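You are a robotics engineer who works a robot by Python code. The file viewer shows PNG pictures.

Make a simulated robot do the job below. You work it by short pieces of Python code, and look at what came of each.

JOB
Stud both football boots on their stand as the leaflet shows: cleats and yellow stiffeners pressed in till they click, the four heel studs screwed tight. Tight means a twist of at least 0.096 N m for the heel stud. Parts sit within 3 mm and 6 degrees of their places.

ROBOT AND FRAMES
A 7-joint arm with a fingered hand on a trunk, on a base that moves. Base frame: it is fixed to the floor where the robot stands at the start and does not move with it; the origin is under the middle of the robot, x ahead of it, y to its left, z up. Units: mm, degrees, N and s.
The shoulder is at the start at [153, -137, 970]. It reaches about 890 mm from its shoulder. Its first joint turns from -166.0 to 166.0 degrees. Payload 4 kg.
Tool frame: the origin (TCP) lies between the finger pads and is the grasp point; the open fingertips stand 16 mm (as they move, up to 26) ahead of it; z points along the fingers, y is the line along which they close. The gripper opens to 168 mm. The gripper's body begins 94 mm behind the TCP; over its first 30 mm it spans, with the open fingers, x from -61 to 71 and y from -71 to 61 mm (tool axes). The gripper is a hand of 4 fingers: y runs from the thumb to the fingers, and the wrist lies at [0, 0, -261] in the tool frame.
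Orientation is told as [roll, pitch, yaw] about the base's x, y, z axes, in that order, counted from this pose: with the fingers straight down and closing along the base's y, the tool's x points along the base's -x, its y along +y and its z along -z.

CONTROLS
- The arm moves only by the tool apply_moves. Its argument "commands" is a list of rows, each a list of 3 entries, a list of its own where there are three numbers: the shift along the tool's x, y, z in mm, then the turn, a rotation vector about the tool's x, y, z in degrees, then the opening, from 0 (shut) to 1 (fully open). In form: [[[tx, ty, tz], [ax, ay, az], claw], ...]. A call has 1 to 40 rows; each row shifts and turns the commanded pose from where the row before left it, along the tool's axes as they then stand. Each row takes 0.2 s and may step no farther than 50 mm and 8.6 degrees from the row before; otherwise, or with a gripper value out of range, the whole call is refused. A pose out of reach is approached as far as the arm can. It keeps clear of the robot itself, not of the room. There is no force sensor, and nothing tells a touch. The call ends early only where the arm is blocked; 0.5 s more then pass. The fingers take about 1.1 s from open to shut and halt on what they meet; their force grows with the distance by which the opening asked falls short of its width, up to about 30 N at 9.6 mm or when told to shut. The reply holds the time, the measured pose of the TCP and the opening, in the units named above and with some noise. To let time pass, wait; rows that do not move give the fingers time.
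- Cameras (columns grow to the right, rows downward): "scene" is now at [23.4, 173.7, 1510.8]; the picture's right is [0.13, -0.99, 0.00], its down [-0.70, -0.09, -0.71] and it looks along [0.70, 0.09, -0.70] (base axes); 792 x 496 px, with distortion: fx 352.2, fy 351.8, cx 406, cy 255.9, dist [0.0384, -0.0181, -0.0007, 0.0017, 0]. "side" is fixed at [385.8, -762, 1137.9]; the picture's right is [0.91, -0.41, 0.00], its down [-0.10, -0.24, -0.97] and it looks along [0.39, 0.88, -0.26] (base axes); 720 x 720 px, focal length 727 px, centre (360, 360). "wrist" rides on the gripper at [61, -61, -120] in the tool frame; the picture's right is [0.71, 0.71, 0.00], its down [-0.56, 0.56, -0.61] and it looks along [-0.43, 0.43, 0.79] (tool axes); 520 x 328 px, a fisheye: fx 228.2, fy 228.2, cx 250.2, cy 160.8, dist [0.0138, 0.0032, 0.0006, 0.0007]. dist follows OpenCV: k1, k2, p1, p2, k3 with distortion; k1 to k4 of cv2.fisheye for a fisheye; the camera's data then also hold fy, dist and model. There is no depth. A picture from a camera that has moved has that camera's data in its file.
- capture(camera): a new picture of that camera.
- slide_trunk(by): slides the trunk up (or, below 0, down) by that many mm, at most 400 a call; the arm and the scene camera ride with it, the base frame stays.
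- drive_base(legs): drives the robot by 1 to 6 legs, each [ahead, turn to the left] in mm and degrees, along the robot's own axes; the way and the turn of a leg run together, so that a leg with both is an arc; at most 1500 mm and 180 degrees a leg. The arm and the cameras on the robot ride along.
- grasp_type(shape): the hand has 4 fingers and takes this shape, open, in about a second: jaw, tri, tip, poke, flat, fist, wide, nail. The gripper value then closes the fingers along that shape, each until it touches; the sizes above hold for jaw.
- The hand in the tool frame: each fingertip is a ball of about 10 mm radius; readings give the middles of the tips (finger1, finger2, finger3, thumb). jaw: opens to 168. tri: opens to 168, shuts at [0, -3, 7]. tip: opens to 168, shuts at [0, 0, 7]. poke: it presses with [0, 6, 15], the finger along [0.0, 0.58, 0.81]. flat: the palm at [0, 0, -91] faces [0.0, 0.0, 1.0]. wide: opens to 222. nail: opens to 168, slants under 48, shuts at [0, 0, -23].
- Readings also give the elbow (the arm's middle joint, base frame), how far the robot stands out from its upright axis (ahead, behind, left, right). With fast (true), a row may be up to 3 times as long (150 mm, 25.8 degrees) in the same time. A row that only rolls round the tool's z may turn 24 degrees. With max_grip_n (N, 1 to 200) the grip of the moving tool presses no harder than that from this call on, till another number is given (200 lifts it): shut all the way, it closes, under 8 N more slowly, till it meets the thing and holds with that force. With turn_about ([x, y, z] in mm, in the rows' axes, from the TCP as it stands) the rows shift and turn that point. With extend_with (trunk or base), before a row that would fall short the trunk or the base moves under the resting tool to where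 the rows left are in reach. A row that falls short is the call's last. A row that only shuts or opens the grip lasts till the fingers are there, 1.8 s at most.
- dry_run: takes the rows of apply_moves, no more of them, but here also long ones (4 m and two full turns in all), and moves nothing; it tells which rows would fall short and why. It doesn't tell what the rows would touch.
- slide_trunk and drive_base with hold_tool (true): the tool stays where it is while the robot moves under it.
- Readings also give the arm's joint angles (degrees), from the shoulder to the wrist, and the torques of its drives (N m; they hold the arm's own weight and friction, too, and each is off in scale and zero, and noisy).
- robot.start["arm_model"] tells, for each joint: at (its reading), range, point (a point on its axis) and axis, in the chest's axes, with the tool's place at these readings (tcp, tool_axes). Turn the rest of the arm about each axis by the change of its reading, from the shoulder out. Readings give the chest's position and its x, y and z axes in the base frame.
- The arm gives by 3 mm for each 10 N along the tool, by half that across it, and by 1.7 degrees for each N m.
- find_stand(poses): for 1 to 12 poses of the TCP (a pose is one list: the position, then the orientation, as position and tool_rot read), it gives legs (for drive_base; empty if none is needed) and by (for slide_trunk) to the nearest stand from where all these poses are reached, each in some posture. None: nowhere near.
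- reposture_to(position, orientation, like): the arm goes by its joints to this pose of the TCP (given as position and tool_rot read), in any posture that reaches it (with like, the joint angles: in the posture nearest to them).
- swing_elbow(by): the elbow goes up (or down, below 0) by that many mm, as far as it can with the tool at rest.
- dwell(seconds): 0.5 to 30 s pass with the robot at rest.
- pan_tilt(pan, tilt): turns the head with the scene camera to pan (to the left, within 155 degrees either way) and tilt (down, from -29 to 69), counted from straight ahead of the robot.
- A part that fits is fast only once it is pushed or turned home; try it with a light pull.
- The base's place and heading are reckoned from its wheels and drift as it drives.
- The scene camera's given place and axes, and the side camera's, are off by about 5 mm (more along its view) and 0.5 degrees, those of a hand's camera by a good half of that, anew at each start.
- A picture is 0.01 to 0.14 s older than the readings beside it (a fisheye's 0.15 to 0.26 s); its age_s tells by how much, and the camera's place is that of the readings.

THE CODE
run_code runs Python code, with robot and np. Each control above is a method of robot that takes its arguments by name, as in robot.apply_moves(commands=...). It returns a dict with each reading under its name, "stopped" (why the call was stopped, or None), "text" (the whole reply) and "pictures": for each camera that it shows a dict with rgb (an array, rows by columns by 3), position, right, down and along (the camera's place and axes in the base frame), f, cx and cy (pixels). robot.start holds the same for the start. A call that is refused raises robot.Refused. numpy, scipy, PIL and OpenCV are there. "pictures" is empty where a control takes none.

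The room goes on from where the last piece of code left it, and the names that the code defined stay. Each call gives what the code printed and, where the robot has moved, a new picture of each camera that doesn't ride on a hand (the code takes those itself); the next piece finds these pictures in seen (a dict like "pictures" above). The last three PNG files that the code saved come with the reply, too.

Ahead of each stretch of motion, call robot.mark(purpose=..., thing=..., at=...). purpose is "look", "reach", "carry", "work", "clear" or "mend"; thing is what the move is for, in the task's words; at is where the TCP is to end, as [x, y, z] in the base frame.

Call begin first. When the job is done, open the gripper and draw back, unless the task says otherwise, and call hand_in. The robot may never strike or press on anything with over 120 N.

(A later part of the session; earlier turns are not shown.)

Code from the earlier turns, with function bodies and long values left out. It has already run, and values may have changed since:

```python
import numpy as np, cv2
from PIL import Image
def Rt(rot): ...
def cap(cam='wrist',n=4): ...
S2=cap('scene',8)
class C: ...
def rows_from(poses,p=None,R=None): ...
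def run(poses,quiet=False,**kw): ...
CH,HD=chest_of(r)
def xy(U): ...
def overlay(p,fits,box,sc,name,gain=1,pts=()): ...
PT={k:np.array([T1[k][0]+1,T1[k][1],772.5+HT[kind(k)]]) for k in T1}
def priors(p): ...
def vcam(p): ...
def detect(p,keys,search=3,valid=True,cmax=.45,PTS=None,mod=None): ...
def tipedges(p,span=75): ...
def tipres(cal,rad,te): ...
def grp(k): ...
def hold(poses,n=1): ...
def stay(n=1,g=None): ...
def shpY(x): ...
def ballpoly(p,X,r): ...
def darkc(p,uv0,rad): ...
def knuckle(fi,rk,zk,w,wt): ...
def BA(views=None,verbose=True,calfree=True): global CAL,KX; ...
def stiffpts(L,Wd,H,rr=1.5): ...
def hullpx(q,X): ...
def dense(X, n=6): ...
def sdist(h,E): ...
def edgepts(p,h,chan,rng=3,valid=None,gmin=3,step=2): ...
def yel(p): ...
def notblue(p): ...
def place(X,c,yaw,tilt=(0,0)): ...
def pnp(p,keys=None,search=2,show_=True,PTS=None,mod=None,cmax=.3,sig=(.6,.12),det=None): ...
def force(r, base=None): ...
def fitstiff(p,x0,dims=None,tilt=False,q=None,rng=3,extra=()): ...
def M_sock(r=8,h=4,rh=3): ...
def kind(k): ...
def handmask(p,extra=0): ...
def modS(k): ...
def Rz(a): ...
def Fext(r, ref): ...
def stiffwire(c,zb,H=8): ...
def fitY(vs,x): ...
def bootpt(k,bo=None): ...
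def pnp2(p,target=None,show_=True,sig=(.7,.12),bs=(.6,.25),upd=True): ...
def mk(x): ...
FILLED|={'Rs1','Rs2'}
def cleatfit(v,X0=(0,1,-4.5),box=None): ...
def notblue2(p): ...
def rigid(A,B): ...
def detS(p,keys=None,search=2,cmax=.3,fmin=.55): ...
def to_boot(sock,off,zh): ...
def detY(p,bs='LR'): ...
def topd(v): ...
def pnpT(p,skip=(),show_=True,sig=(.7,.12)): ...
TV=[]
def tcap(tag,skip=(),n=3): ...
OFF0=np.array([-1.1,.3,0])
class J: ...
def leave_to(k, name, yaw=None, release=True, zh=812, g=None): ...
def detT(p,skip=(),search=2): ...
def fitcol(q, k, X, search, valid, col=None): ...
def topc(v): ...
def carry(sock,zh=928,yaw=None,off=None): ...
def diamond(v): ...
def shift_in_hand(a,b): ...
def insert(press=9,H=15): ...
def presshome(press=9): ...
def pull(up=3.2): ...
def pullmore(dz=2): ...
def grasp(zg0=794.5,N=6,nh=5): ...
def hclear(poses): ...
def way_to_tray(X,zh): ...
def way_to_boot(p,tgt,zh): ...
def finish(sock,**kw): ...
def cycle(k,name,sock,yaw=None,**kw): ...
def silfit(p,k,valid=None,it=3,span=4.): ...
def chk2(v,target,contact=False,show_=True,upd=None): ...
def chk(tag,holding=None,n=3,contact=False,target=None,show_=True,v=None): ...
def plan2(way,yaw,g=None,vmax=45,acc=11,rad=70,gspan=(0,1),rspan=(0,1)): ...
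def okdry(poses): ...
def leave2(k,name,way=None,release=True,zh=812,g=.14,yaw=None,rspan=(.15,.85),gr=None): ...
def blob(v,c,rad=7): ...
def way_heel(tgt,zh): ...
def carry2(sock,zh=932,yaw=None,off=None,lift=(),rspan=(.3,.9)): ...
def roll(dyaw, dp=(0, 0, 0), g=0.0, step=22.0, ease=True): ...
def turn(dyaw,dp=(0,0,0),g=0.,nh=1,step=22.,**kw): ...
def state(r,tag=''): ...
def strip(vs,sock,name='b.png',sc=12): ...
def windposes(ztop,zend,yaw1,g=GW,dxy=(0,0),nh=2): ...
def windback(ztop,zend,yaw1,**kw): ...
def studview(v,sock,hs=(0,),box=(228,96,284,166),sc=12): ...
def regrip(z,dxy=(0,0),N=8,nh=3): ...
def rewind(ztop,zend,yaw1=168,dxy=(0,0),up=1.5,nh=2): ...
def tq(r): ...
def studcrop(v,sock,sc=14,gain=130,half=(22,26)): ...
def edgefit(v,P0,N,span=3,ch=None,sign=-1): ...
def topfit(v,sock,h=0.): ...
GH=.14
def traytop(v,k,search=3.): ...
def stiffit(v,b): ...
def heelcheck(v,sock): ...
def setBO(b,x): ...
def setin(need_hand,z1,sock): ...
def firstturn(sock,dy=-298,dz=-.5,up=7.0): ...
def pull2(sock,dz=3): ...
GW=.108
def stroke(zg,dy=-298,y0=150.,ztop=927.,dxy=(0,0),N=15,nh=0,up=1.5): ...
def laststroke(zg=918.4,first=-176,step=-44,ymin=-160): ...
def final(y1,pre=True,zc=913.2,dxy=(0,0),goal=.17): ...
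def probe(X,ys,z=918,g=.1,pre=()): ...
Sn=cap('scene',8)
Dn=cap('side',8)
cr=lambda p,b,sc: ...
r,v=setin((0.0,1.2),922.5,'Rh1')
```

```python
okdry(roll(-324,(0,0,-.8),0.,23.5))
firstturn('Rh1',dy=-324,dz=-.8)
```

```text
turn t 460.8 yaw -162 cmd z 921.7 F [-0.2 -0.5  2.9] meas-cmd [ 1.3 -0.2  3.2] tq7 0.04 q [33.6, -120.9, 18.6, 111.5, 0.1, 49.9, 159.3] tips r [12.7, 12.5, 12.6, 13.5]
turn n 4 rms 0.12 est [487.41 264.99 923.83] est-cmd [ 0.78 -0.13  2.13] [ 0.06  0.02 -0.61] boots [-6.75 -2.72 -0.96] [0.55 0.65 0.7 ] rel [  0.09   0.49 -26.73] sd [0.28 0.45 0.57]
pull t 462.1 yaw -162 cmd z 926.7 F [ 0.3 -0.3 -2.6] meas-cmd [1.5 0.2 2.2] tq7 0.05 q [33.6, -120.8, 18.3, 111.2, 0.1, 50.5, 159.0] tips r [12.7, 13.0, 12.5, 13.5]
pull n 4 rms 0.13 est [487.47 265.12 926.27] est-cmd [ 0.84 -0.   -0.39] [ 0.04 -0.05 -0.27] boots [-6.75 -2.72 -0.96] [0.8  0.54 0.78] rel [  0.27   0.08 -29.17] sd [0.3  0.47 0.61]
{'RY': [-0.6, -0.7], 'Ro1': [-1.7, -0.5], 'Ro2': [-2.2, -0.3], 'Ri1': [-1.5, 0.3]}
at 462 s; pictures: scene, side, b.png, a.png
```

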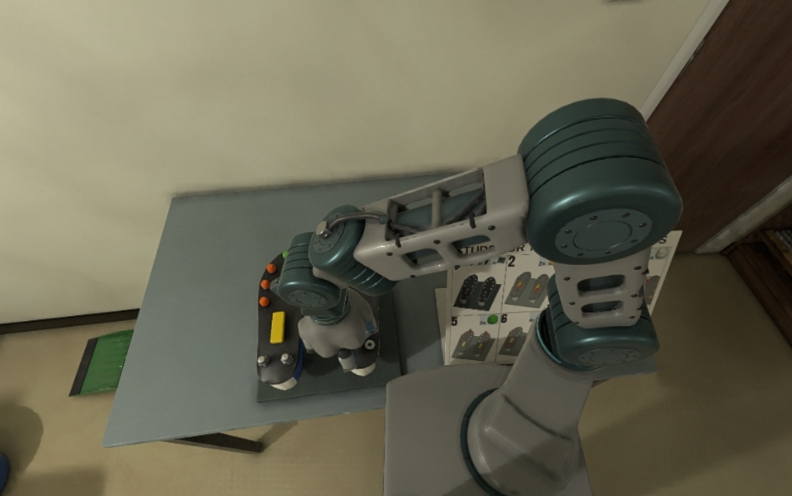

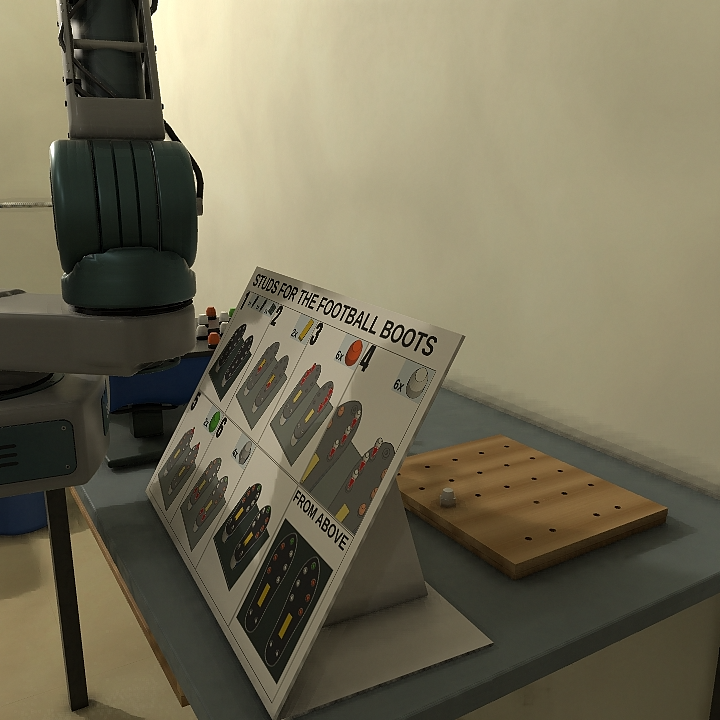

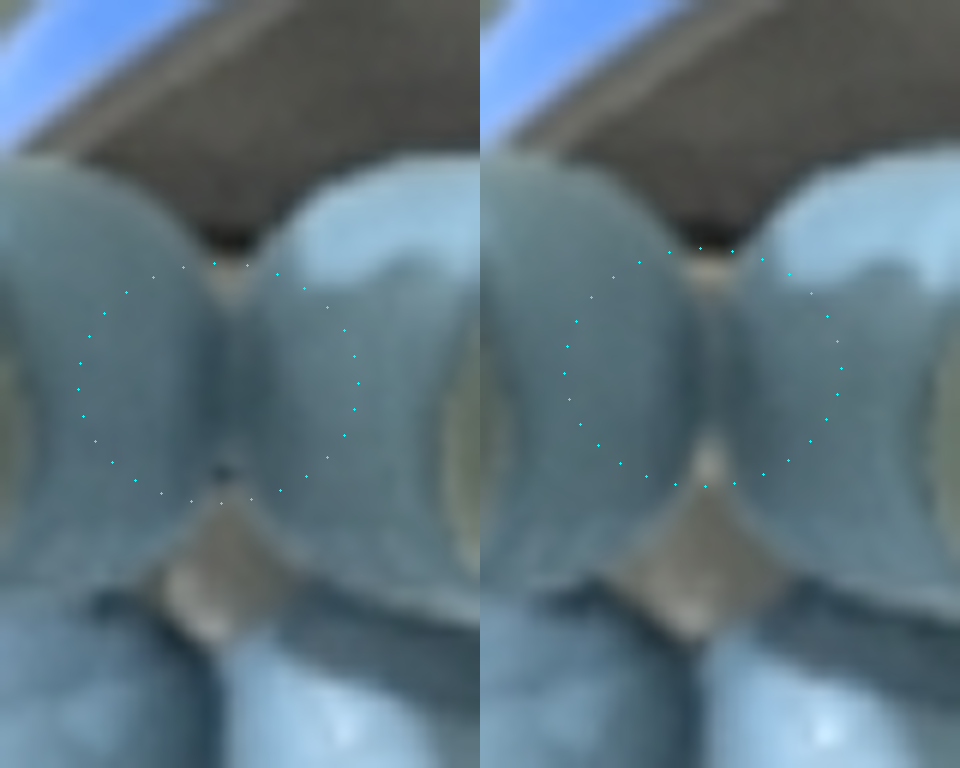

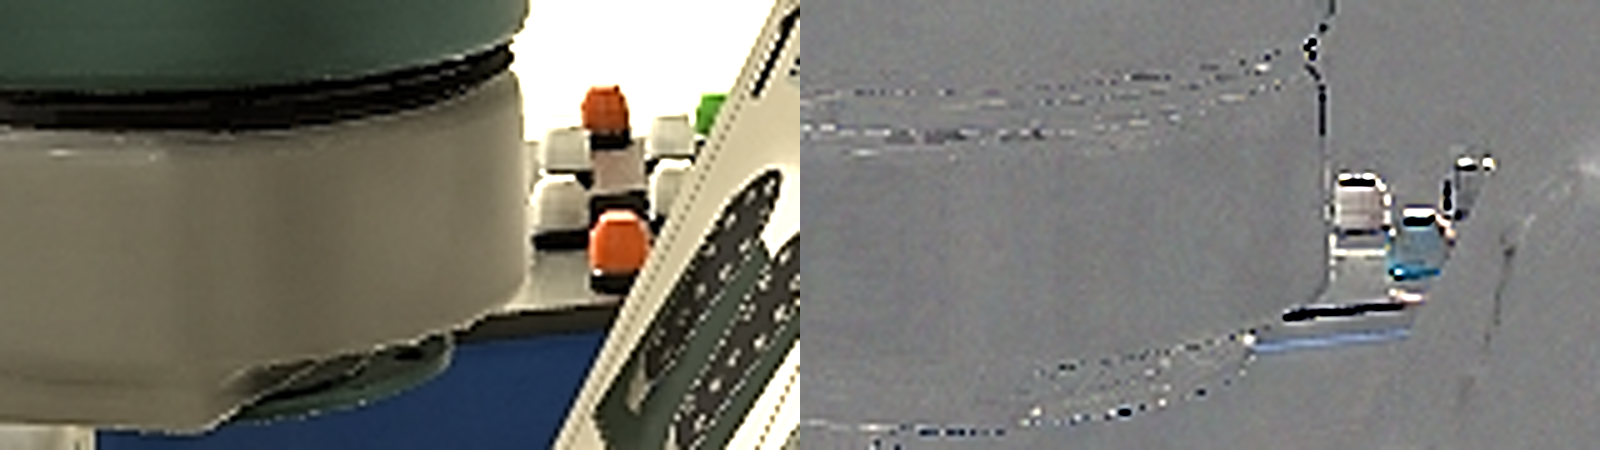

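```python
def stroke(zg,dy=-324,y0=162.,ztop=926.,dxy=(0,0),N=15,nh=0,up=1.5):
    p=C.p.copy();R=C.R.copy();yc=C.yaw
    Pp=[(p+[0,0,up],R,0.),(p+[0,0,up],R,GW)]
    C.p=Pp[-1][0];Pp+=windposes(ztop,(ztop+zg)/2,y0,g=GW,dxy=dxy,nh=0)
    q=np.r_[Pp[-1][0][:2],zg];R=Pp[-1][1];Pp+=[(q,R,GW),(q,R,0.)]
    C.p=q;C.yaw=y0;T=roll(dy,(0,0,dy/360*.8),0.,23.5);Pp+=hold(T,nh) if nh else T;C.p=p;C.yaw=yc
    okdry(Pp);robot.mark(purpose='work',thing='heel stud',at=Pp[-1][0].tolist())
    r=run(Pp,quiet=True,max_grip_n=N);C.yaw=y0+dy;J.turned-=dy;state(r,'stroke %d'%J.turned);return r
def strokes(sock,zs,up0,**kw):
    ims=[]
    for i,zg in enumerate(zs):
        r=stroke(zg,nh=2,up=up0 if i==0 else 1.5,**kw);kw.pop('dxy',None)
        v=chk('turn',None,4,True,target=[sock]);e=Rz(-C.yaw)@v['rel'];print('socket in hand',e);ims.append(studview(v,sock,(0,2),sc=9));J.tv=v
        if abs(tq(r))>.085 or np.linalg.norm((e-OFF0)[:2])>2.3: break
    Image.fromarray(np.hstack(ims)).save('b.png');return r
FILLED.add('Rh1')
r=strokes('Rh1',(920.4,919.7,919.0),-2.7,dxy=(-.6,0))
```

```text
stroke 648 t 470.5 yaw -162 cmd z 919.7 F [-0.3  0.3  2.4] meas-cmd [ 1.7 -0.   2.9] tq7 0.0 q [33.6, -120.7, 19.2, 111.4, -0.3, 49.6, 158.9] tips r [13.8, 13.7, 14.8, 13.6]
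turn n 4 rms 0.09 est [486.85 266.07 921.49] est-cmd [0.82 0.95 1.81] [-0.19  0.39  0.26] boots [-6.75 -2.72 -0.96] [0.5  0.27 0.37] rel [  0.62  -0.29 -24.39] sd [0.29 0.47 0.56]
socket in hand [ -0.5    0.47 -24.39]
stroke 972 t 478.6 yaw -162 cmd z 919.0 F [ 0.1 -0.6  7.1] meas-cmd [ 1.1 -0.   1.4] tq7 0.09 q [33.0, -120.3, 18.7, 112.1, -0.2, 49.1, 159.1] tips r [13.8, 13.7, 14.5, 14.0]
turn n 4 rms 0.07 est [487.11 265.61 920.59] est-cmd [1.07 0.49 1.61] [0.15 0.22 0.04] boots [-6.75 -2.72 -0.96] [0.5  0.46 0.59] rel [  0.36  -0.09 -23.49] sd [0.28 0.44 0.53]
socket in hand [ -0.31   0.2  -23.49]
stroke 1296 t 487.1 yaw -162 cmd z 918.3 F [ 0.6 -0.3  7.1] meas-cmd [2.  0.4 1.8] tq7 0.0 q [31.4, -119.2, 18.0, 113.2, 0.0, 48.7, 159.4] tips r [13.8, 13.4, 14.5, 14.3]
turn n 4 rms 0.14 est [487.39 266.65 919.64] est-cmd [1.35 1.53 1.36] [0.18 0.03 0.17] boots [-6.75 -2.72 -0.96] [0.56 0.52 0.14] rel [  0.16  -0.14 -22.54] sd [0.29 0.48 0.56]
socket in hand [ -0.11   0.18 -22.54]
at 487 s; pictures: scene, side, b.png
```

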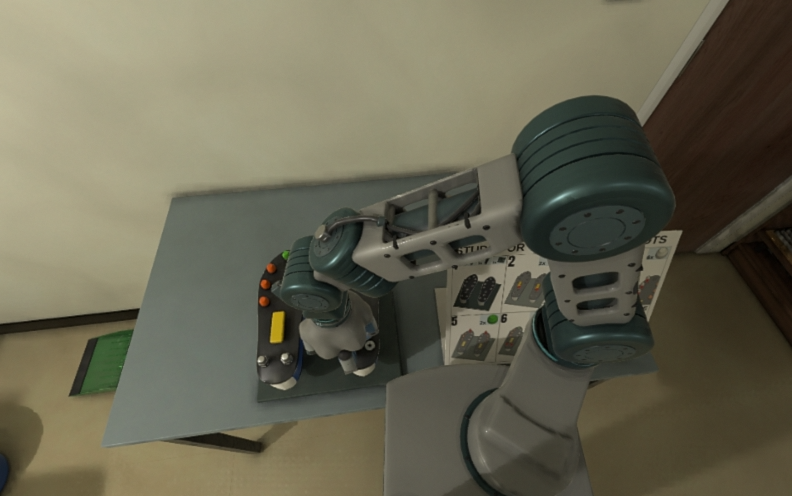

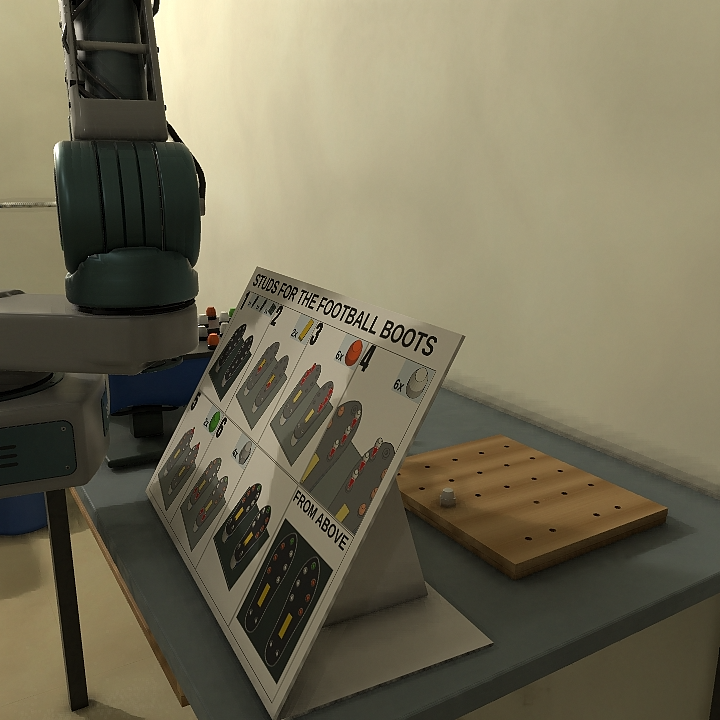

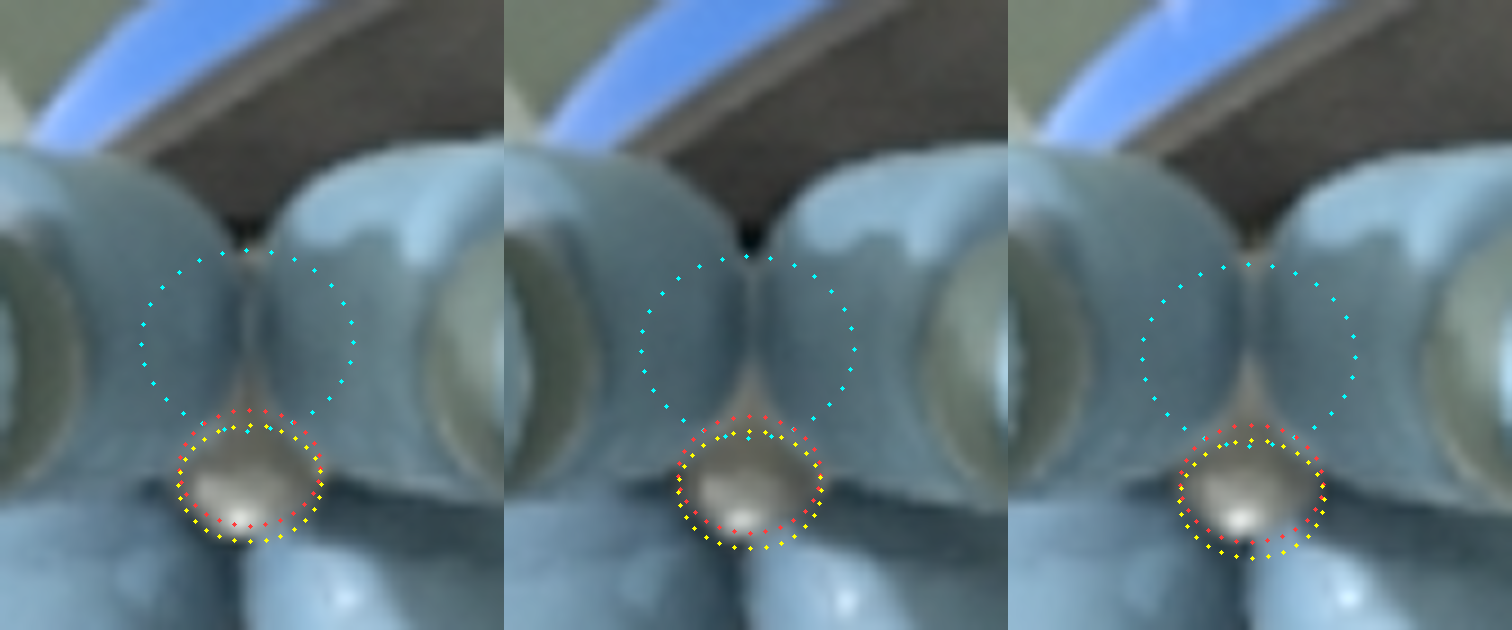

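```python
r=stroke(918.2,dy=-195,N=20,dxy=(-.4,-.3))
if tq(r)<.085:
    r=turn(-90,(0,0,-.1),nh=0);J.turned+=90;state(r,'  %d'%J.turned)
r=run(stay(1,0.),quiet=True);state(r,'rest')
```

```text
stroke 1491 t 494.1 yaw -33 cmd z 917.8 F [ 0.5  0.6 10.1] meas-cmd [1.1 0.8 1.9] tq7 0.16 q [21.3, -111.5, 13.4, 120.3, 0.3, 46.0, 32.8] tips r [12.5, 13.4, 14.5, 14.7]
rest t 494.4 yaw -33 cmd z 917.8 F [ 0.6  0.2 10.1] meas-cmd [1.1 0.8 1.9] tq7 0.07 q [21.4, -111.5, 13.3, 120.3, 0.3, 46.0, 32.7] tips r [12.5, 13.4, 14.5, 14.7]
at 494 s; pictures: scene, side
```

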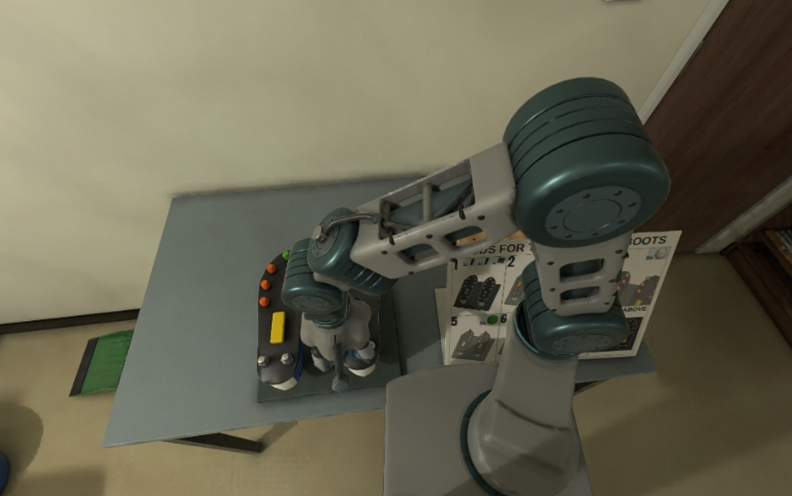

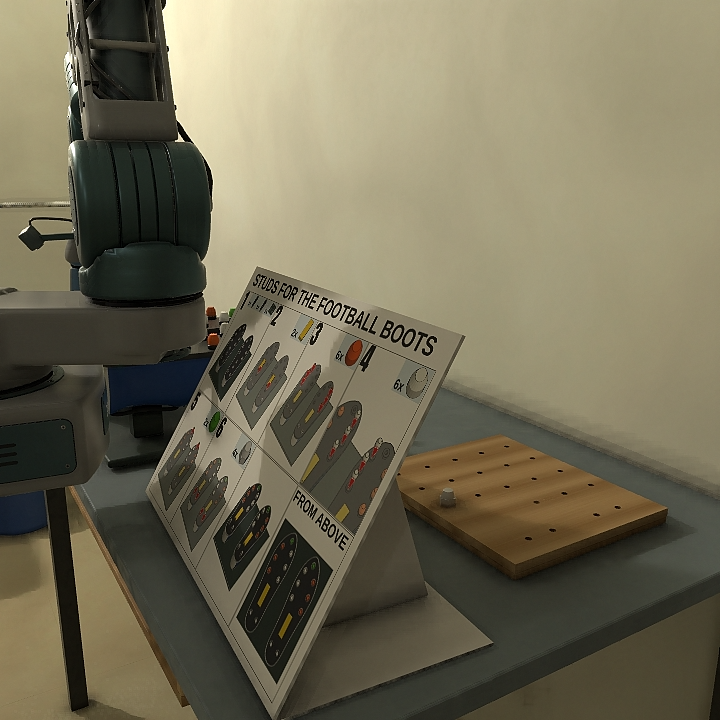

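```python
def final(zc=913.3,dxy=(0,0),goal=.18,ymax=22.,first=11.,N=24):
    p=C.p.copy();R=C.R.copy();q=p[:2]+dxy;y0=C.yaw
    Pp=[(p+[0,0,1.5],R,0.),(p+[0,0,1.5],R,GH),(np.r_[q,zc+2.8],R,GH),(np.r_[q,zc],R,GH),(np.r_[q,zc],R,GH)]
    robot.mark(purpose='work',thing='heel stud',at=[float(q[0]),float(q[1]),zc])
    r=run(Pp,quiet=True,max_grip_n=N);state(r,'down');J.refd=r
    assert r['position'][2]-zc<3.0 and abs(tq(r))<.1
    r=run(stay(1,0.)+roll(-first,step=6),quiet=True,max_grip_n=N);C.yaw-=first;state(r,'twist');last=0
    while (tq(r)+last)/2<goal-.015 and tq(r)<goal+.04 and y0-C.yaw+5.5<=ymax+.1:
        last=tq(r);r=turn(-5.5,nh=0);state(r,'twist')
    r=robot.dwell(seconds=.5);state(r,'rest');print('force against the open hand',Fext(r,J.refd));return r
r=final(ymax=44.,dxy=(-.3,-.2))
```

```text
down t 496.3 yaw -33 cmd z 913.3 F [ 0.2 -0.4  2.5] meas-cmd [ 1.8  0.6 -0.1] tq7 0.04 q [21.3, -111.5, 14.0, 121.0, 0.3, 44.8, 32.5] tips r [21.3, 21.2, 20.8, 21.2]
twist t 498.0 yaw -44 cmd z 913.3 F [1.8 0.2 1.5] meas-cmd [ 0.4  0.6 -0.7] tq7 0.14 q [21.8, -111.7, 14.6, 120.4, -0.2, 44.8, 43.4] tips r [15.0, 15.9, 14.7, 15.3]
twist t 498.6 yaw -50 cmd z 913.3 F [ 0.3 -0.   1.8] meas-cmd [ 0.4  0.7 -0.8] tq7 0.22 q [22.1, -111.9, 14.7, 120.2, -0.1, 44.9, 48.7] tips r [15.0, 15.0, 14.7, 15.3]
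twist t 499.1 yaw -55 cmd z 913.3 F [ 0.1 -0.4  2.1] meas-cmd [ 0.4  0.6 -0.7] tq7 0.31 q [22.3, -112.2, 14.8, 120.0, 0.1, 45.0, 54.1] tips r [15.0, 15.0, 14.7, 15.3]
rest t 499.6 yaw -55 cmd z 913.3 F [-0.1 -0.   1.2] meas-cmd [ 0.4  0.7 -0.8] tq7 0.26 q [22.3, -112.2, 14.8, 120.0, 0.1, 45.0, 54.0] tips r [15.0, 15.0, 14.7, 15.3]
force against the open hand [-0.24  0.39 -1.22]
at 500 s; pictures: scene, side
```

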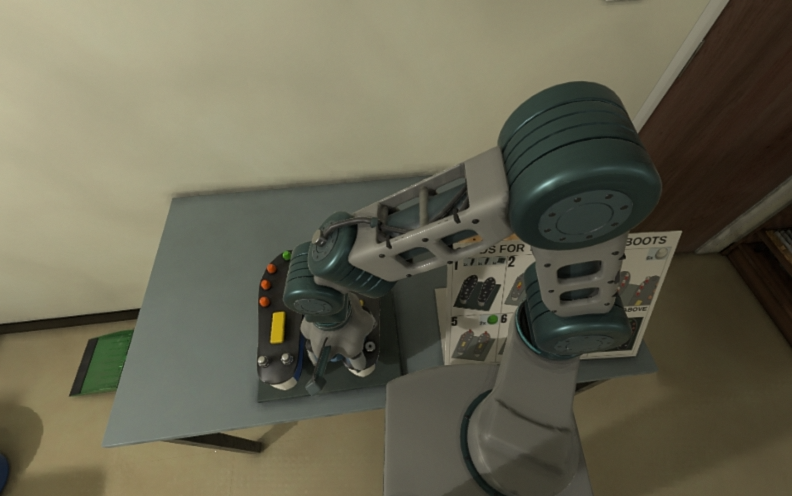

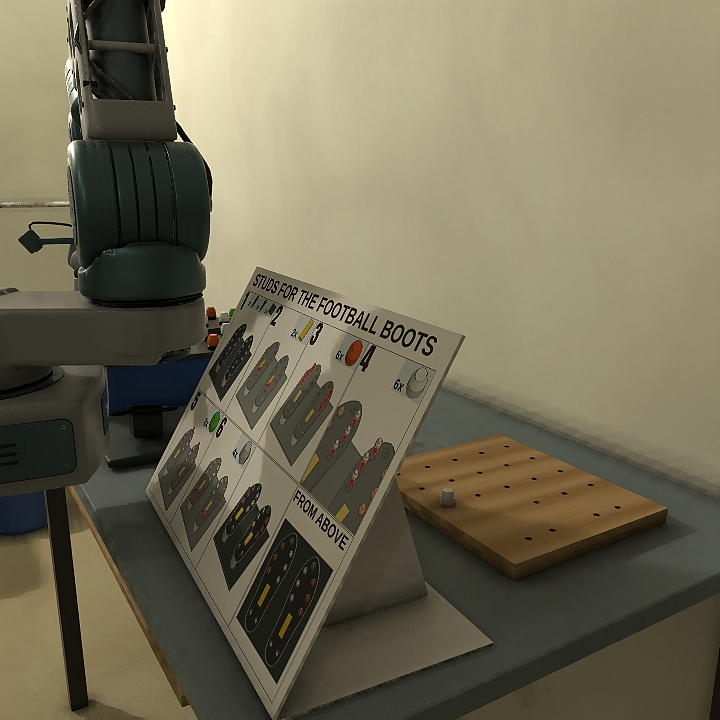

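```python
def release(g=.145,dyaw=0.,top=48):
    p=C.p.copy();R=C.R.copy();R1=Rt([0,0,C.yaw+dyaw])
    robot.mark(purpose='clear',thing='heel stud',at=(p+[0,0,top]).tolist())
    r=run([(p,R,g),(p+[0,0,4],R1,g),(p+[0,0,13],R1,g),(p+[0,0,28],R1,g),(p+[0,0,top-6],R1,g),(p+[0,0,top],R1,g)],quiet=True);C.yaw+=dyaw;return r
r0=release();print(r0['position'],r0['tool_rot'],r0['chest position'],r0['robot x, y, heading'],C.p)
robot.mark(purpose='reach',thing='heel stud',at=C.p.tolist())
r=robot.drive_base(legs=[[-35,0]],hold_tool=True);print(r['text']);print(CH,HD)
```

```text
[485.9, 266.8, 960.0] [0.1, 0.1, -55.0] [271.2, -1.6, 1105.3] [267.2, -1.6, -0.5] [485.33 264.62 961.3 ]
time_s: 503.1
position: [484.7, 266.4, 960.7]
tool_rot: [0.1, 0.1, -54.9]
finger_gap: 24.0
shape: jaw
fingertips: [[21.9, 0.2, 7.0], [-0.3, 21.1, 6.9], [-20.3, 0.5, 6.6], [0.1, -21.0, 7.4]]
joint angles: [22.5, -106.1, 9.6, 115.8, 0.0, 54.4, 48.3]
joint torques: [0.31, -0.05, -10.7, -5.1, 0.11, 0.02, 0.01]
elbow: [454.6, 12.5, 1358.8]
trunk travel left (down, up): [-590.0, 0.0]
robot x, y, heading: [234.6, 2.3, -0.3]
stands out: [314.0, 255.0, 333.0, 267.0]
chest position: [233.9, -1.0, 1105.9]
chest axes: [[1.0, -0.0061, 0.0003], [0.0061, 1.0, -0.0001], [-0.0003, 0.0001, 1.0]]
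head pan, tilt: [0.1, 58.0]
[ 270.7   -1.2 1106.6] -0.38387597874218166
at 503 s; pictures: scene, side
```

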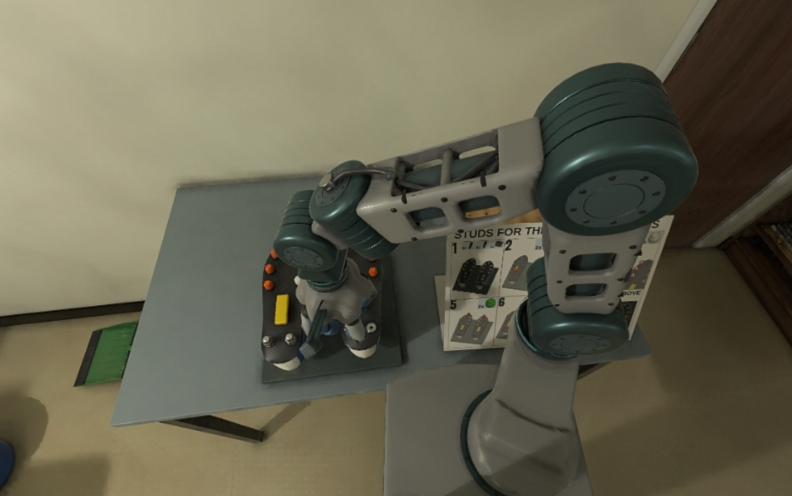

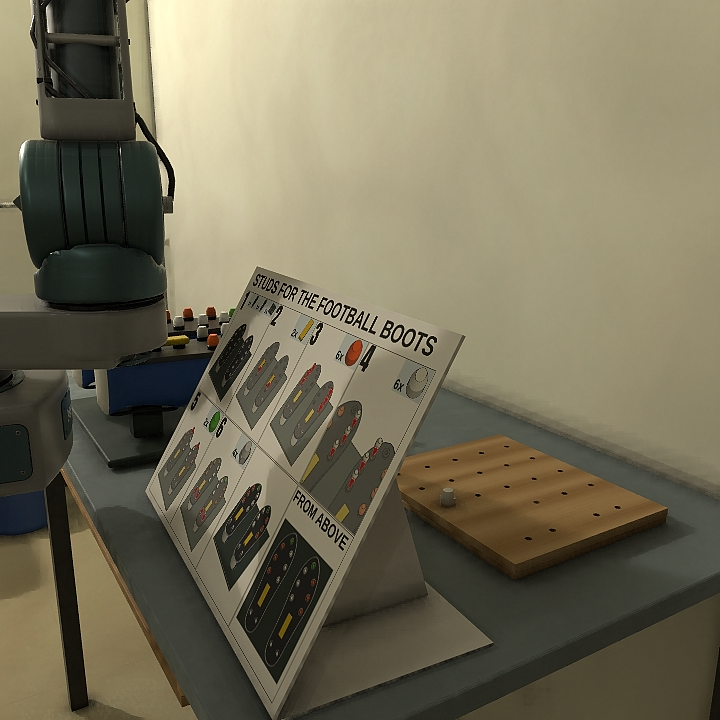

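```python
CH=np.array([234.2,-1.0,1106.4]);HD=-.36
way=lambda X,zh:[xy([660,165,975])]+way_to_tray(X,zh)[1:]
v=leave2('h_e3','heel stud',way=way,release=False,g=.13,rspan=(.25,.9));print(v['res'],J.X-v['est'][0])
X,sd=traytop(v,'h_e3');print(X,sd,PT['h_e3']);overlay(v,v['obs'].values(),(0,0,520,260),3,'a.png',gain=1.3)
```

```text
rows 22 hand clear [73. 66. 68.]
t 507.7 q [61.5, -65.5, 43.3, 98.6, 0.1, 38.1, -138.6] chest 1106.2 clear 64
h_e3 hover n 8 rms 0.23 est [ 782.89 -122.71  809.39] est-cmd [-0.41  2.91 -2.61] sd [0.31 0.33 0.41]
{'Ho_b3': [-0.1, 0.2], 'Hw_a1': [0.5, -0.1], 'Hw_a3': [0.5, 0.1], 'Hw_e1': [-0.2, -0.3], 'Hg_a2': [0.1, 0.1], 'Hh_c4': [-0.3, 0.1], 'Hh_b4': [-0.1, -0.1], 'Hh_a4': [0.1, -0.0]} [  0.41  -2.91 -16.08]
[ 782.58 -126.84  793.3 ] 0.10824581680287104 [ 782.38 -126.3   793.31]
at 508 s; pictures: scene, side, b.png, a.png
```

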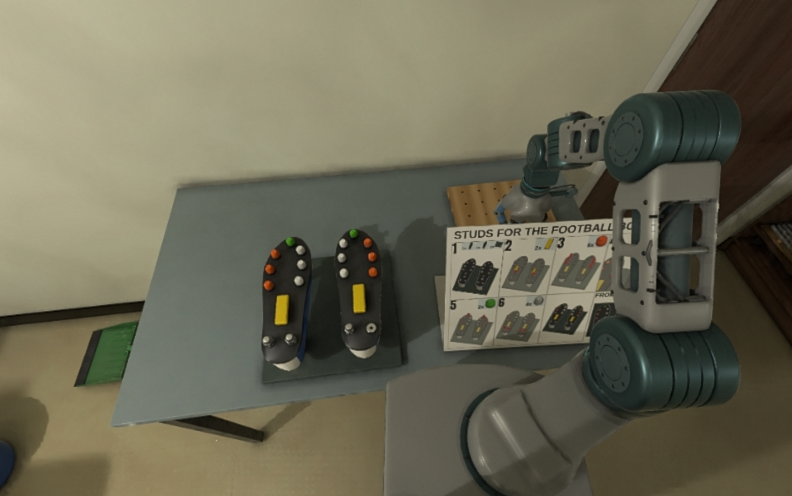

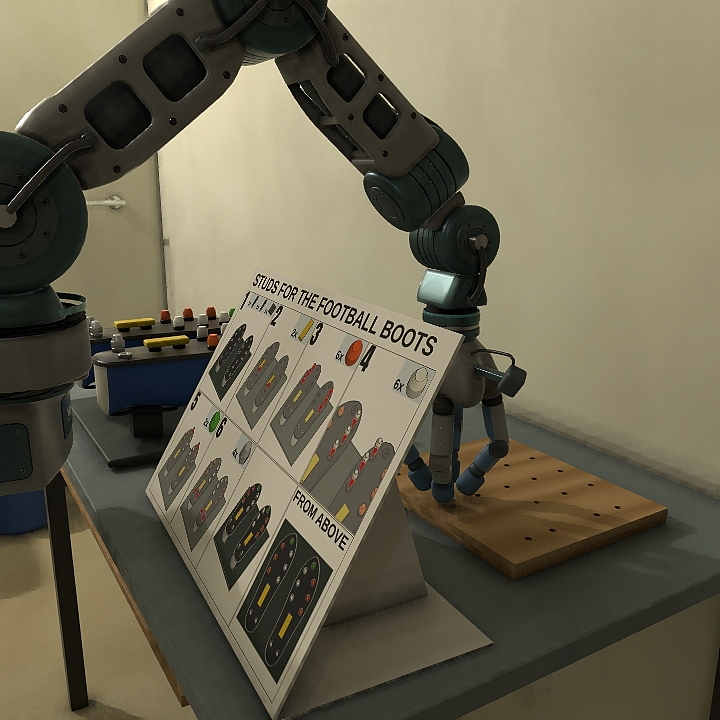

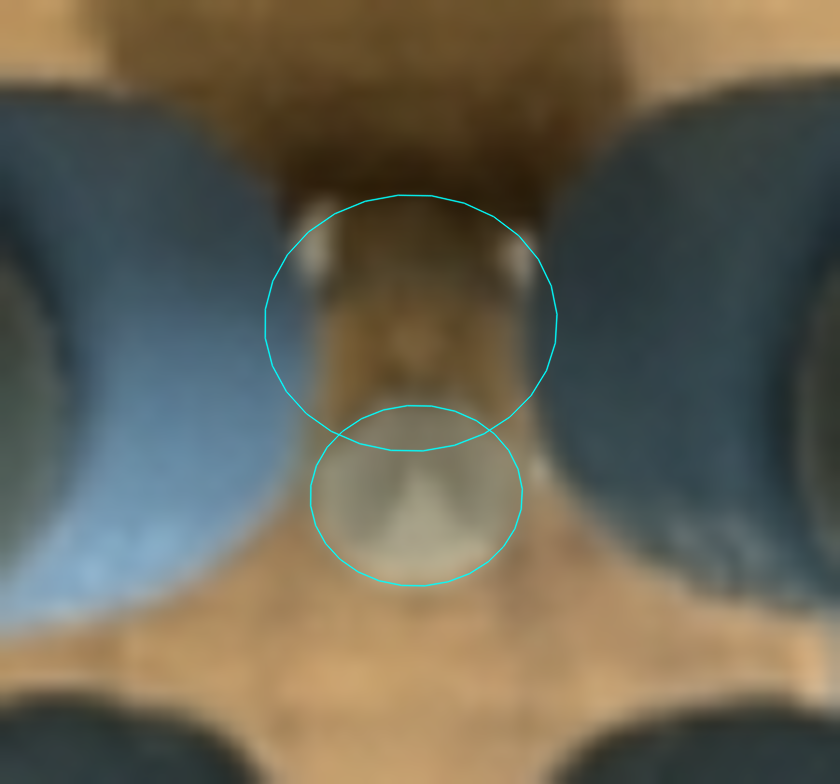

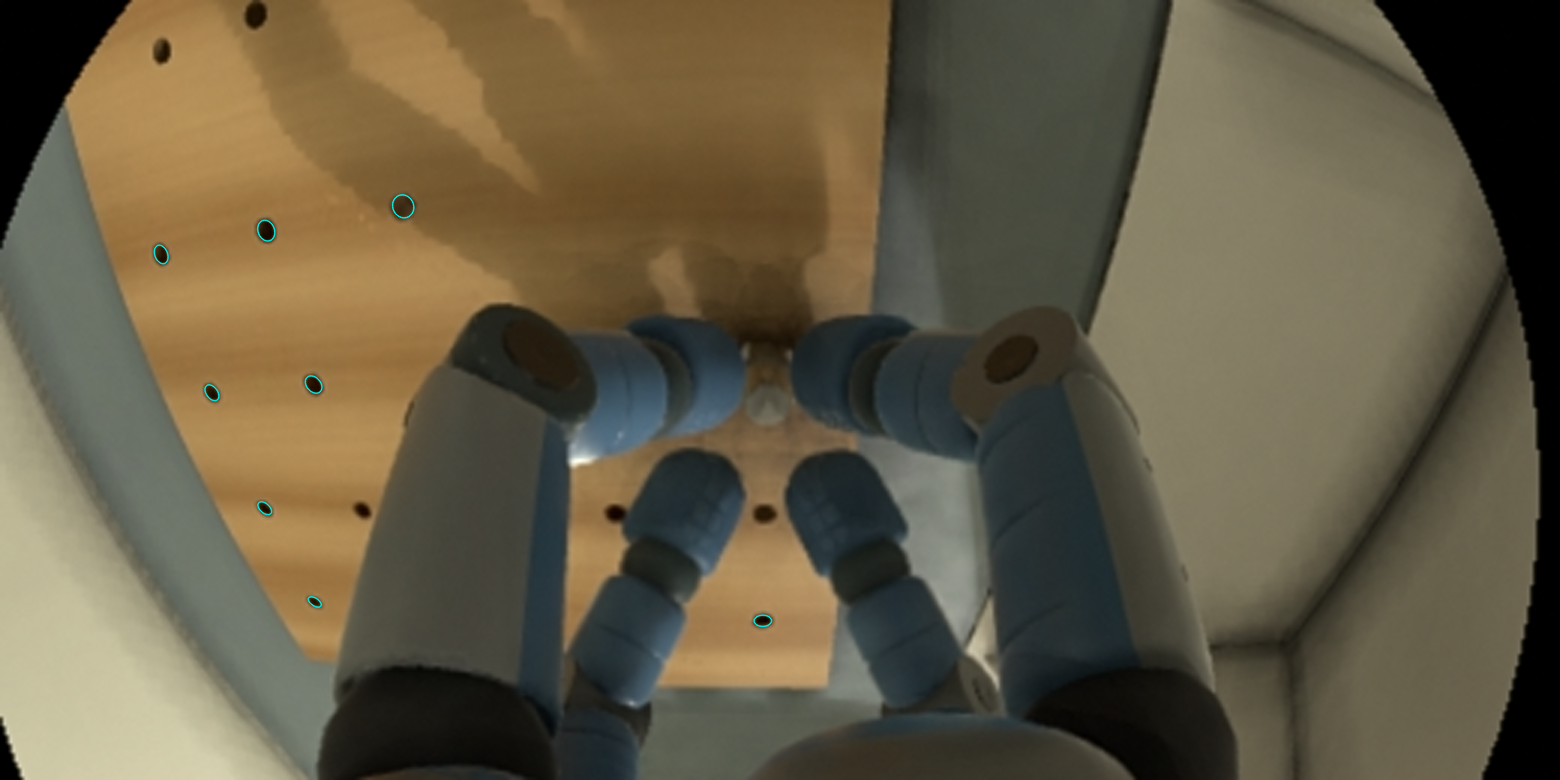

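```python
hv=[w_ for w_ in TV if w_['tag'].endswith('hover')]
for w_ in hv[-6:]: print(w_['tag'],'meas-cmd',(w_['mp']-w_['cp']).round(1),'est-meas',(w_['est'][0]-w_['mp']).round(1),np.round(w_['mrot'],1))
Sm=cap('scene',8);Dm=cap('side',8)
Image.fromarray(np.clip(cr(Dm,(60,290,260,480),6)*2.0,0,255).astype(np.uint8)).save('b.png')
```

```text
g_a2 hover meas-cmd [ 2.4 -1.2  0.2] est-meas [-0.6 -0.9 -0.1] [  0.    0.1 -38.1]
g_d3 hover meas-cmd [-0.4 -1.5  1.1] est-meas [ 0.5  0.5 -1.2] [  0.1   0.2 -37.9]
h_c4 hover meas-cmd [3.6 0.9 1.1] est-meas [-0.8 -1.4 -0.8] [ 0.1  0.1 52.2]
h_b4 hover meas-cmd [0.9 1.2 3.3] est-meas [-1.1 -1.6 -1.1] [ 0.   0.  51.8]
h_a4 hover meas-cmd [-0.1 -1.2  1.3] est-meas [ 0.4  0.4 -0.1] [ 0.1 -0.3 51.7]
h_e3 hover meas-cmd [ 0.   2.5 -3. ] est-meas [-0.4  0.4  0.4] [-0.1  0.  52.1]
at 508 s; pictures: b.png
```

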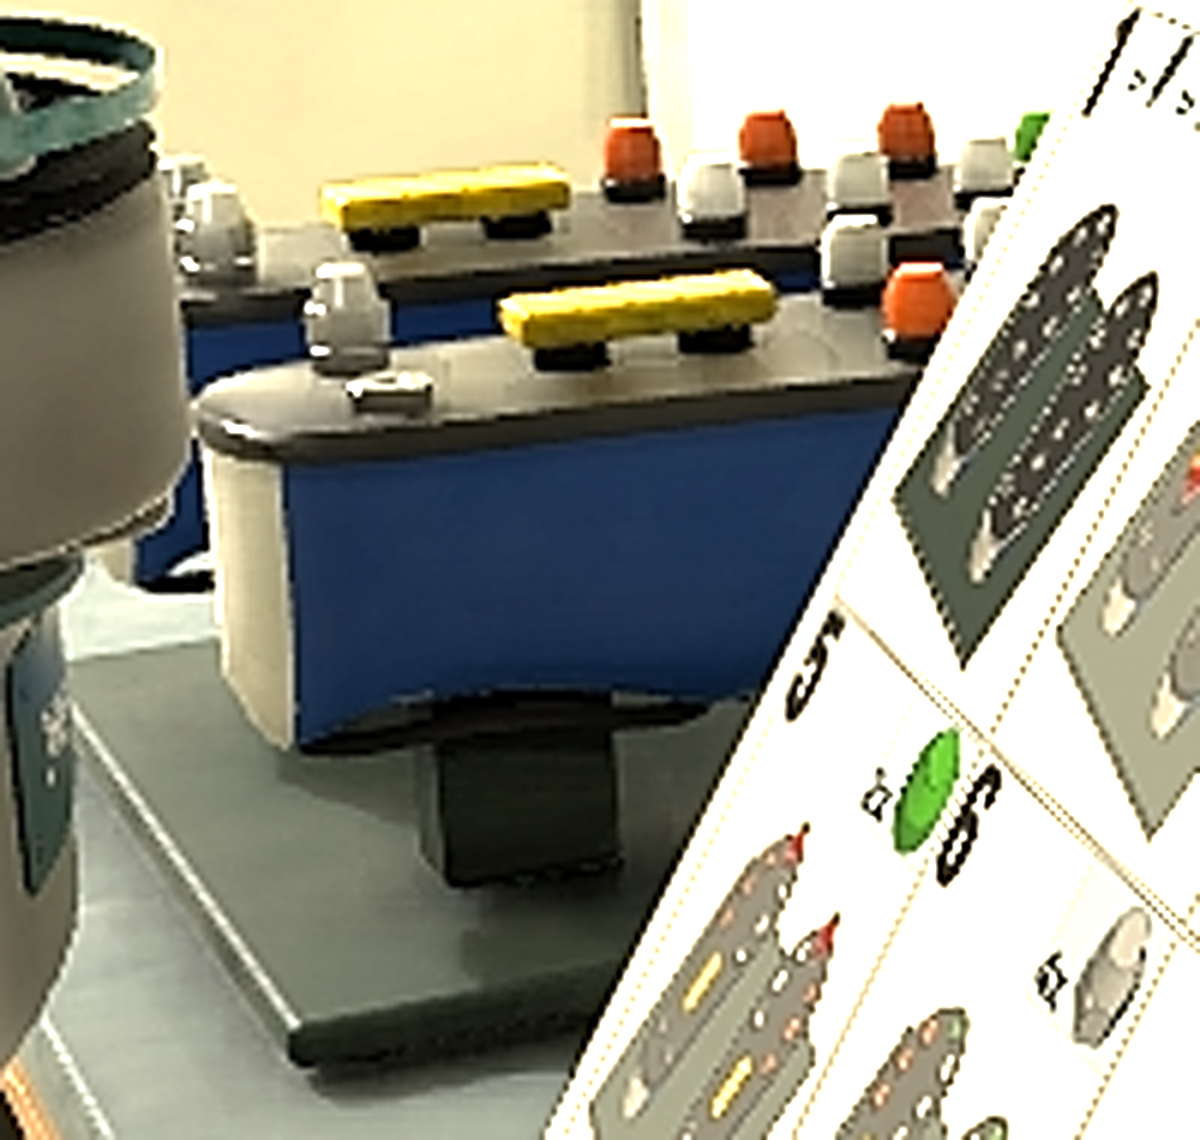

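```python
dlt=np.array([-.5,2.0,-2.0]);C.p=C.p+dlt;v=J.hv;v['cp']=v['cp']+dlt;pnpT(v);X,sd=traytop(v,'h_e3');print(X)
PT['h_e3']=X.copy();J.X=PT['h_e3']-Rz(J.yaw)@OFF0
grasp(zg0=796.9,N=6);print(J.G['res']);J.lv=J.G
assert 795.2<J.G['est'][0][2]<798.8
setBO('R',J.tv['bo']['R'])
carry2('Rh2',zh=932,yaw=162.,lift=(3,9,18),rspan=(.4,.95))
x,rel=heelcheck(J.bv,'Rh2')
```

```text
h_e3 hover n 8 rms 0.23 est [ 782.94 -122.58  809.14] est-cmd [ 0.14  1.05 -0.86] sd [0.3  0.31 0.38]
[ 782.67 -126.86  793.3 ]
h_e3 grip n 8 rms 0.21 est [ 784.09 -127.08  798.02] est-cmd [0.65 0.15 0.6 ] sd [0.29 0.29 0.38]
gap 11.7 tips [[15.5, -0.1, 6.5], [-0.3, 14.8, 5.9], [-13.9, -0.3, 6.0], [0.3, -13.9, 5.4]] in hand [-0.71  1.25 -4.72] diamond (array([255.75, 149.  ]), np.float32(217.75995))
{'Ho_b3': [-0.1, 0.3], 'Hw_a1': [0.4, -0.0], 'Hw_a3': [0.5, 0.1], 'Hw_e1': [-0.0, -0.2], 'Hg_a2': [0.1, 0.1], 'Hh_c4': [-0.3, -0.1], 'Hh_b4': [-0.1, -0.2], 'Hh_a4': [0.0, -0.1]}
rows 31 hand clear [ 73.  48. 118.]
t 517.3 q [35.3, -114.7, 12.5, 119.2, 0.0, 47.9, -172.8] chest 1107.7 clear 79 gap 12.7 [[13.1, 0.4, 5.3], [-0.7, 13.5, 5.4], [-12.8, -0.3, 4.7], [0.2, -12.8, 4.8]] [350.0, 0.0]
h_e3 at Rh2 n 1 rms 0.18 est [492.15 228.4  931.93] est-cmd [ 0.52  1.96 -0.07] [ 0.18 -0.06 -0.08] boots [-6.75 -2.72 -0.96] [ 0.21 -0.56  0.27] rel [  0.17  -3.93 -34.83] sd [0.31 0.41 0.71]
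{'RY': [-0.2, -0.2]} socket in hand [ -1.37   3.68 -34.83]
boot by stiffener [ 0.3  -1.99 -0.95] inf 0.23 [0.04 0.06 0.06 0.02] 148 was [ 0.21 -0.56  0.27]
socket in hand [ -0.44   2.9  -34.83]
at 517 s; pictures: scene, side, b.png, a.png
```

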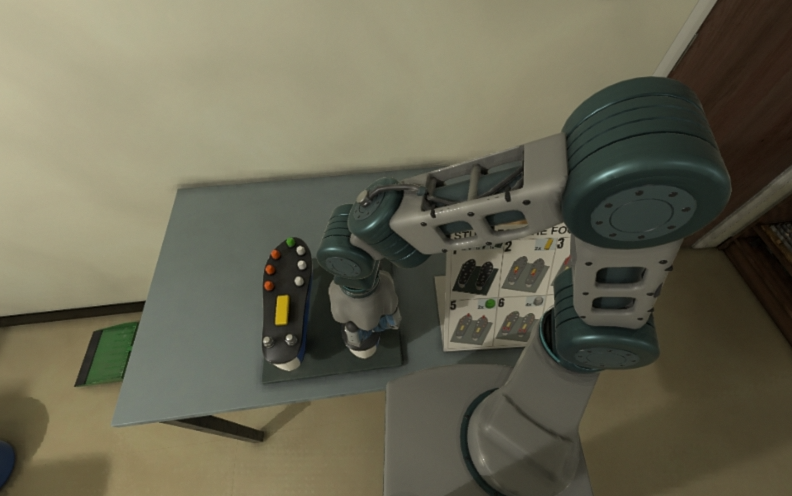

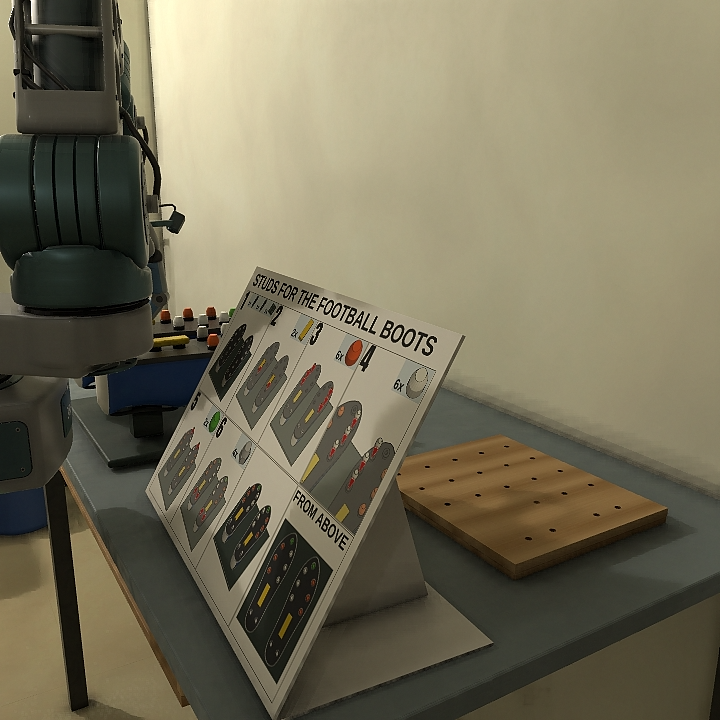

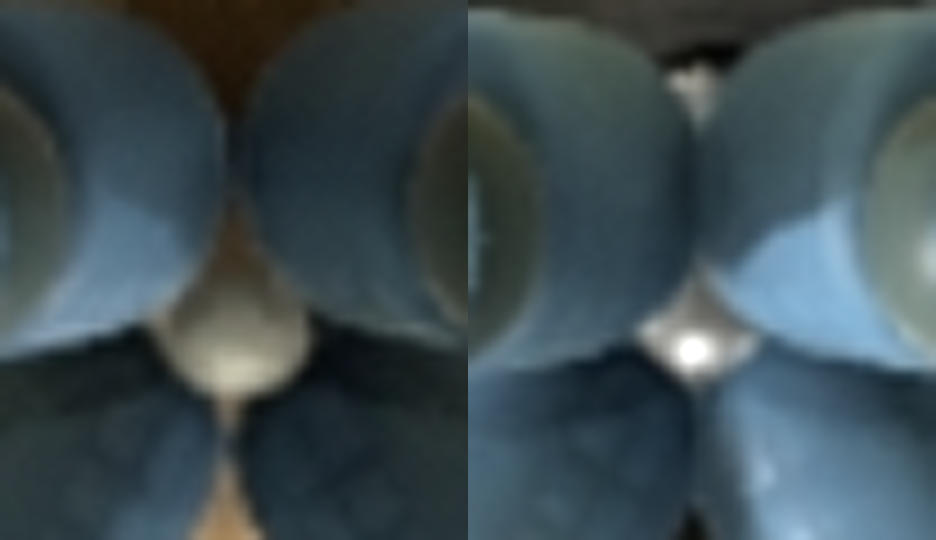

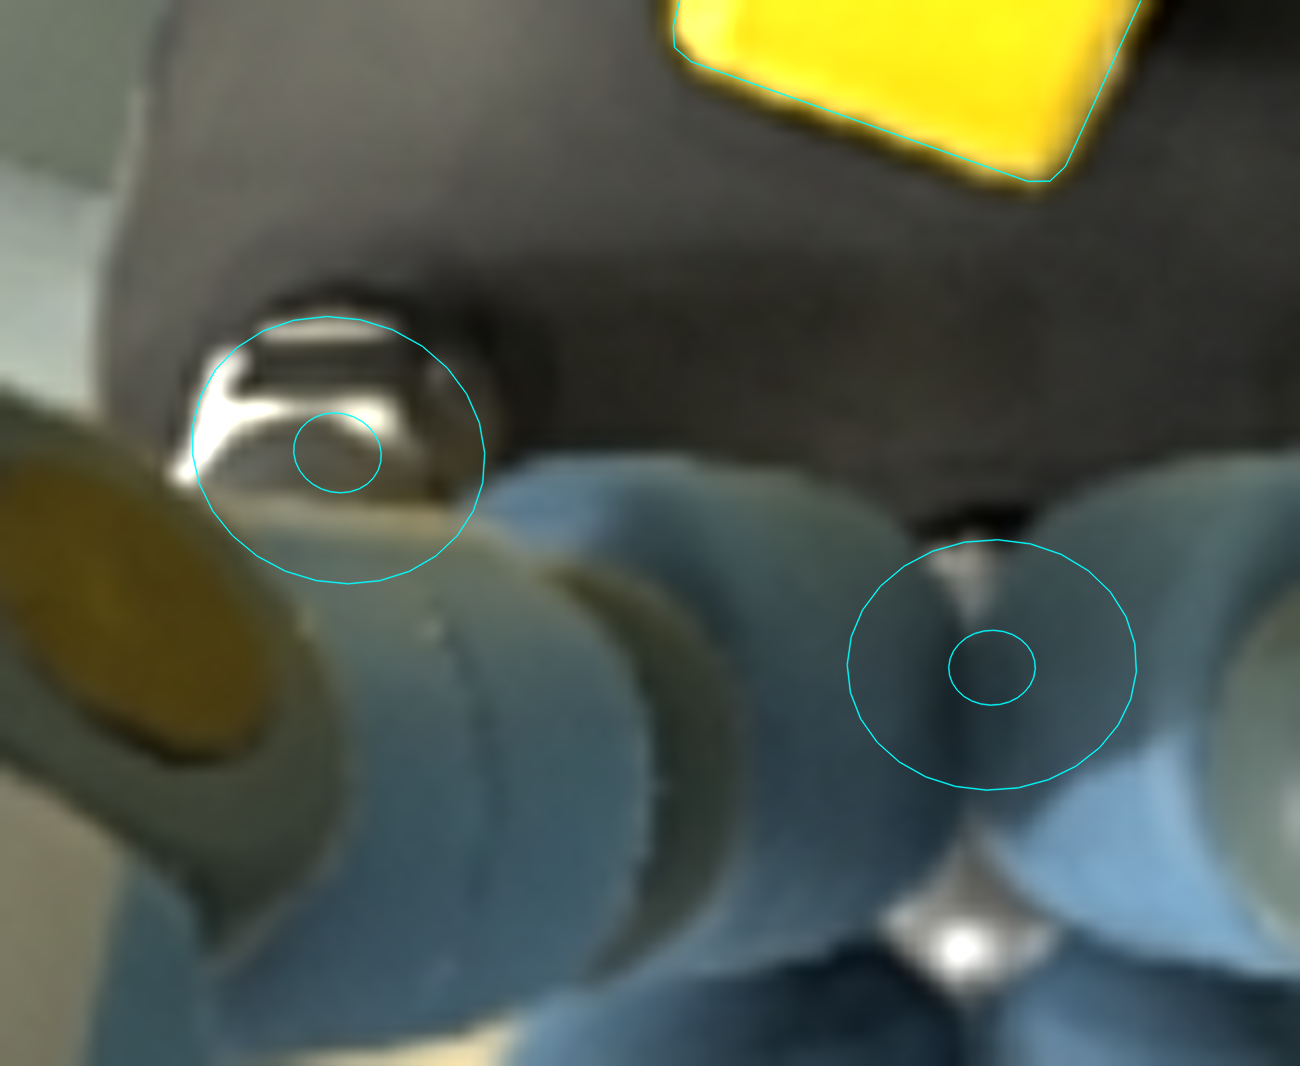

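```python
setBO('R',x)
p0=C.p+Rz(C.yaw)@np.r_[.5,2.45,0];R=Rt([0,0,157.]);z0=C.p[2];z1=923.0
robot.mark(purpose='carry',thing='heel stud',at=[float(p0[0]),float(p0[1]),z1])
r=run(hold([(np.r_[p0[:2],z],R,0.) for z in (z0-1,z0-3,z1+3.5,z1+1.2,z1)],2),quiet=True);C.yaw=157.;state(r,'in')
v=chk('in',None,4,True,target=['Rh2']);J.iv=v;x2,rel=heelcheck(v,'Rh2')
print(robot.dry_run(commands=rows_from(roll(-317,(0,0,-.8),GW,23.5)))['text'])
```

```text
in t 519.2 yaw 157 cmd z 923.0 F [ 2.  -0.3  3.3] meas-cmd [-0.6 -0.5  2.3] tq7 0.04 q [35.6, -115.2, 13.2, 120.1, 0.1, 46.4, -168.0] tips r [13.7, 13.5, 12.2, 12.0]
in n 0 rms nan est [490.31 224.12 924.49] est-cmd [-0.09 -0.15  1.49] [ 0.42 -0.21  0.1 ] boots [-6.75 -2.72 -0.96] [ 0.3  -1.99 -0.95] rel [  1.36   1.38 -27.39] sd [1.18 1.27 1.  ]
boot by stiffener [-0.4  -4.06 -1.04] inf 0.33 [0.05 0.06 0.06 0.03] 141 was [ 0.3  -1.99 -0.95]
socket in hand [ -0.75   0.23 -27.39]
every row is in reach
fingertips at the last pose, as now bent (base frame): [[502.0, 229.0, 916.0], [495.0, 212.0, 917.0], [479.0, 220.0, 916.0], [486.0, 236.0, 917.0]]
at 519 s; pictures: scene, side, a.png
```

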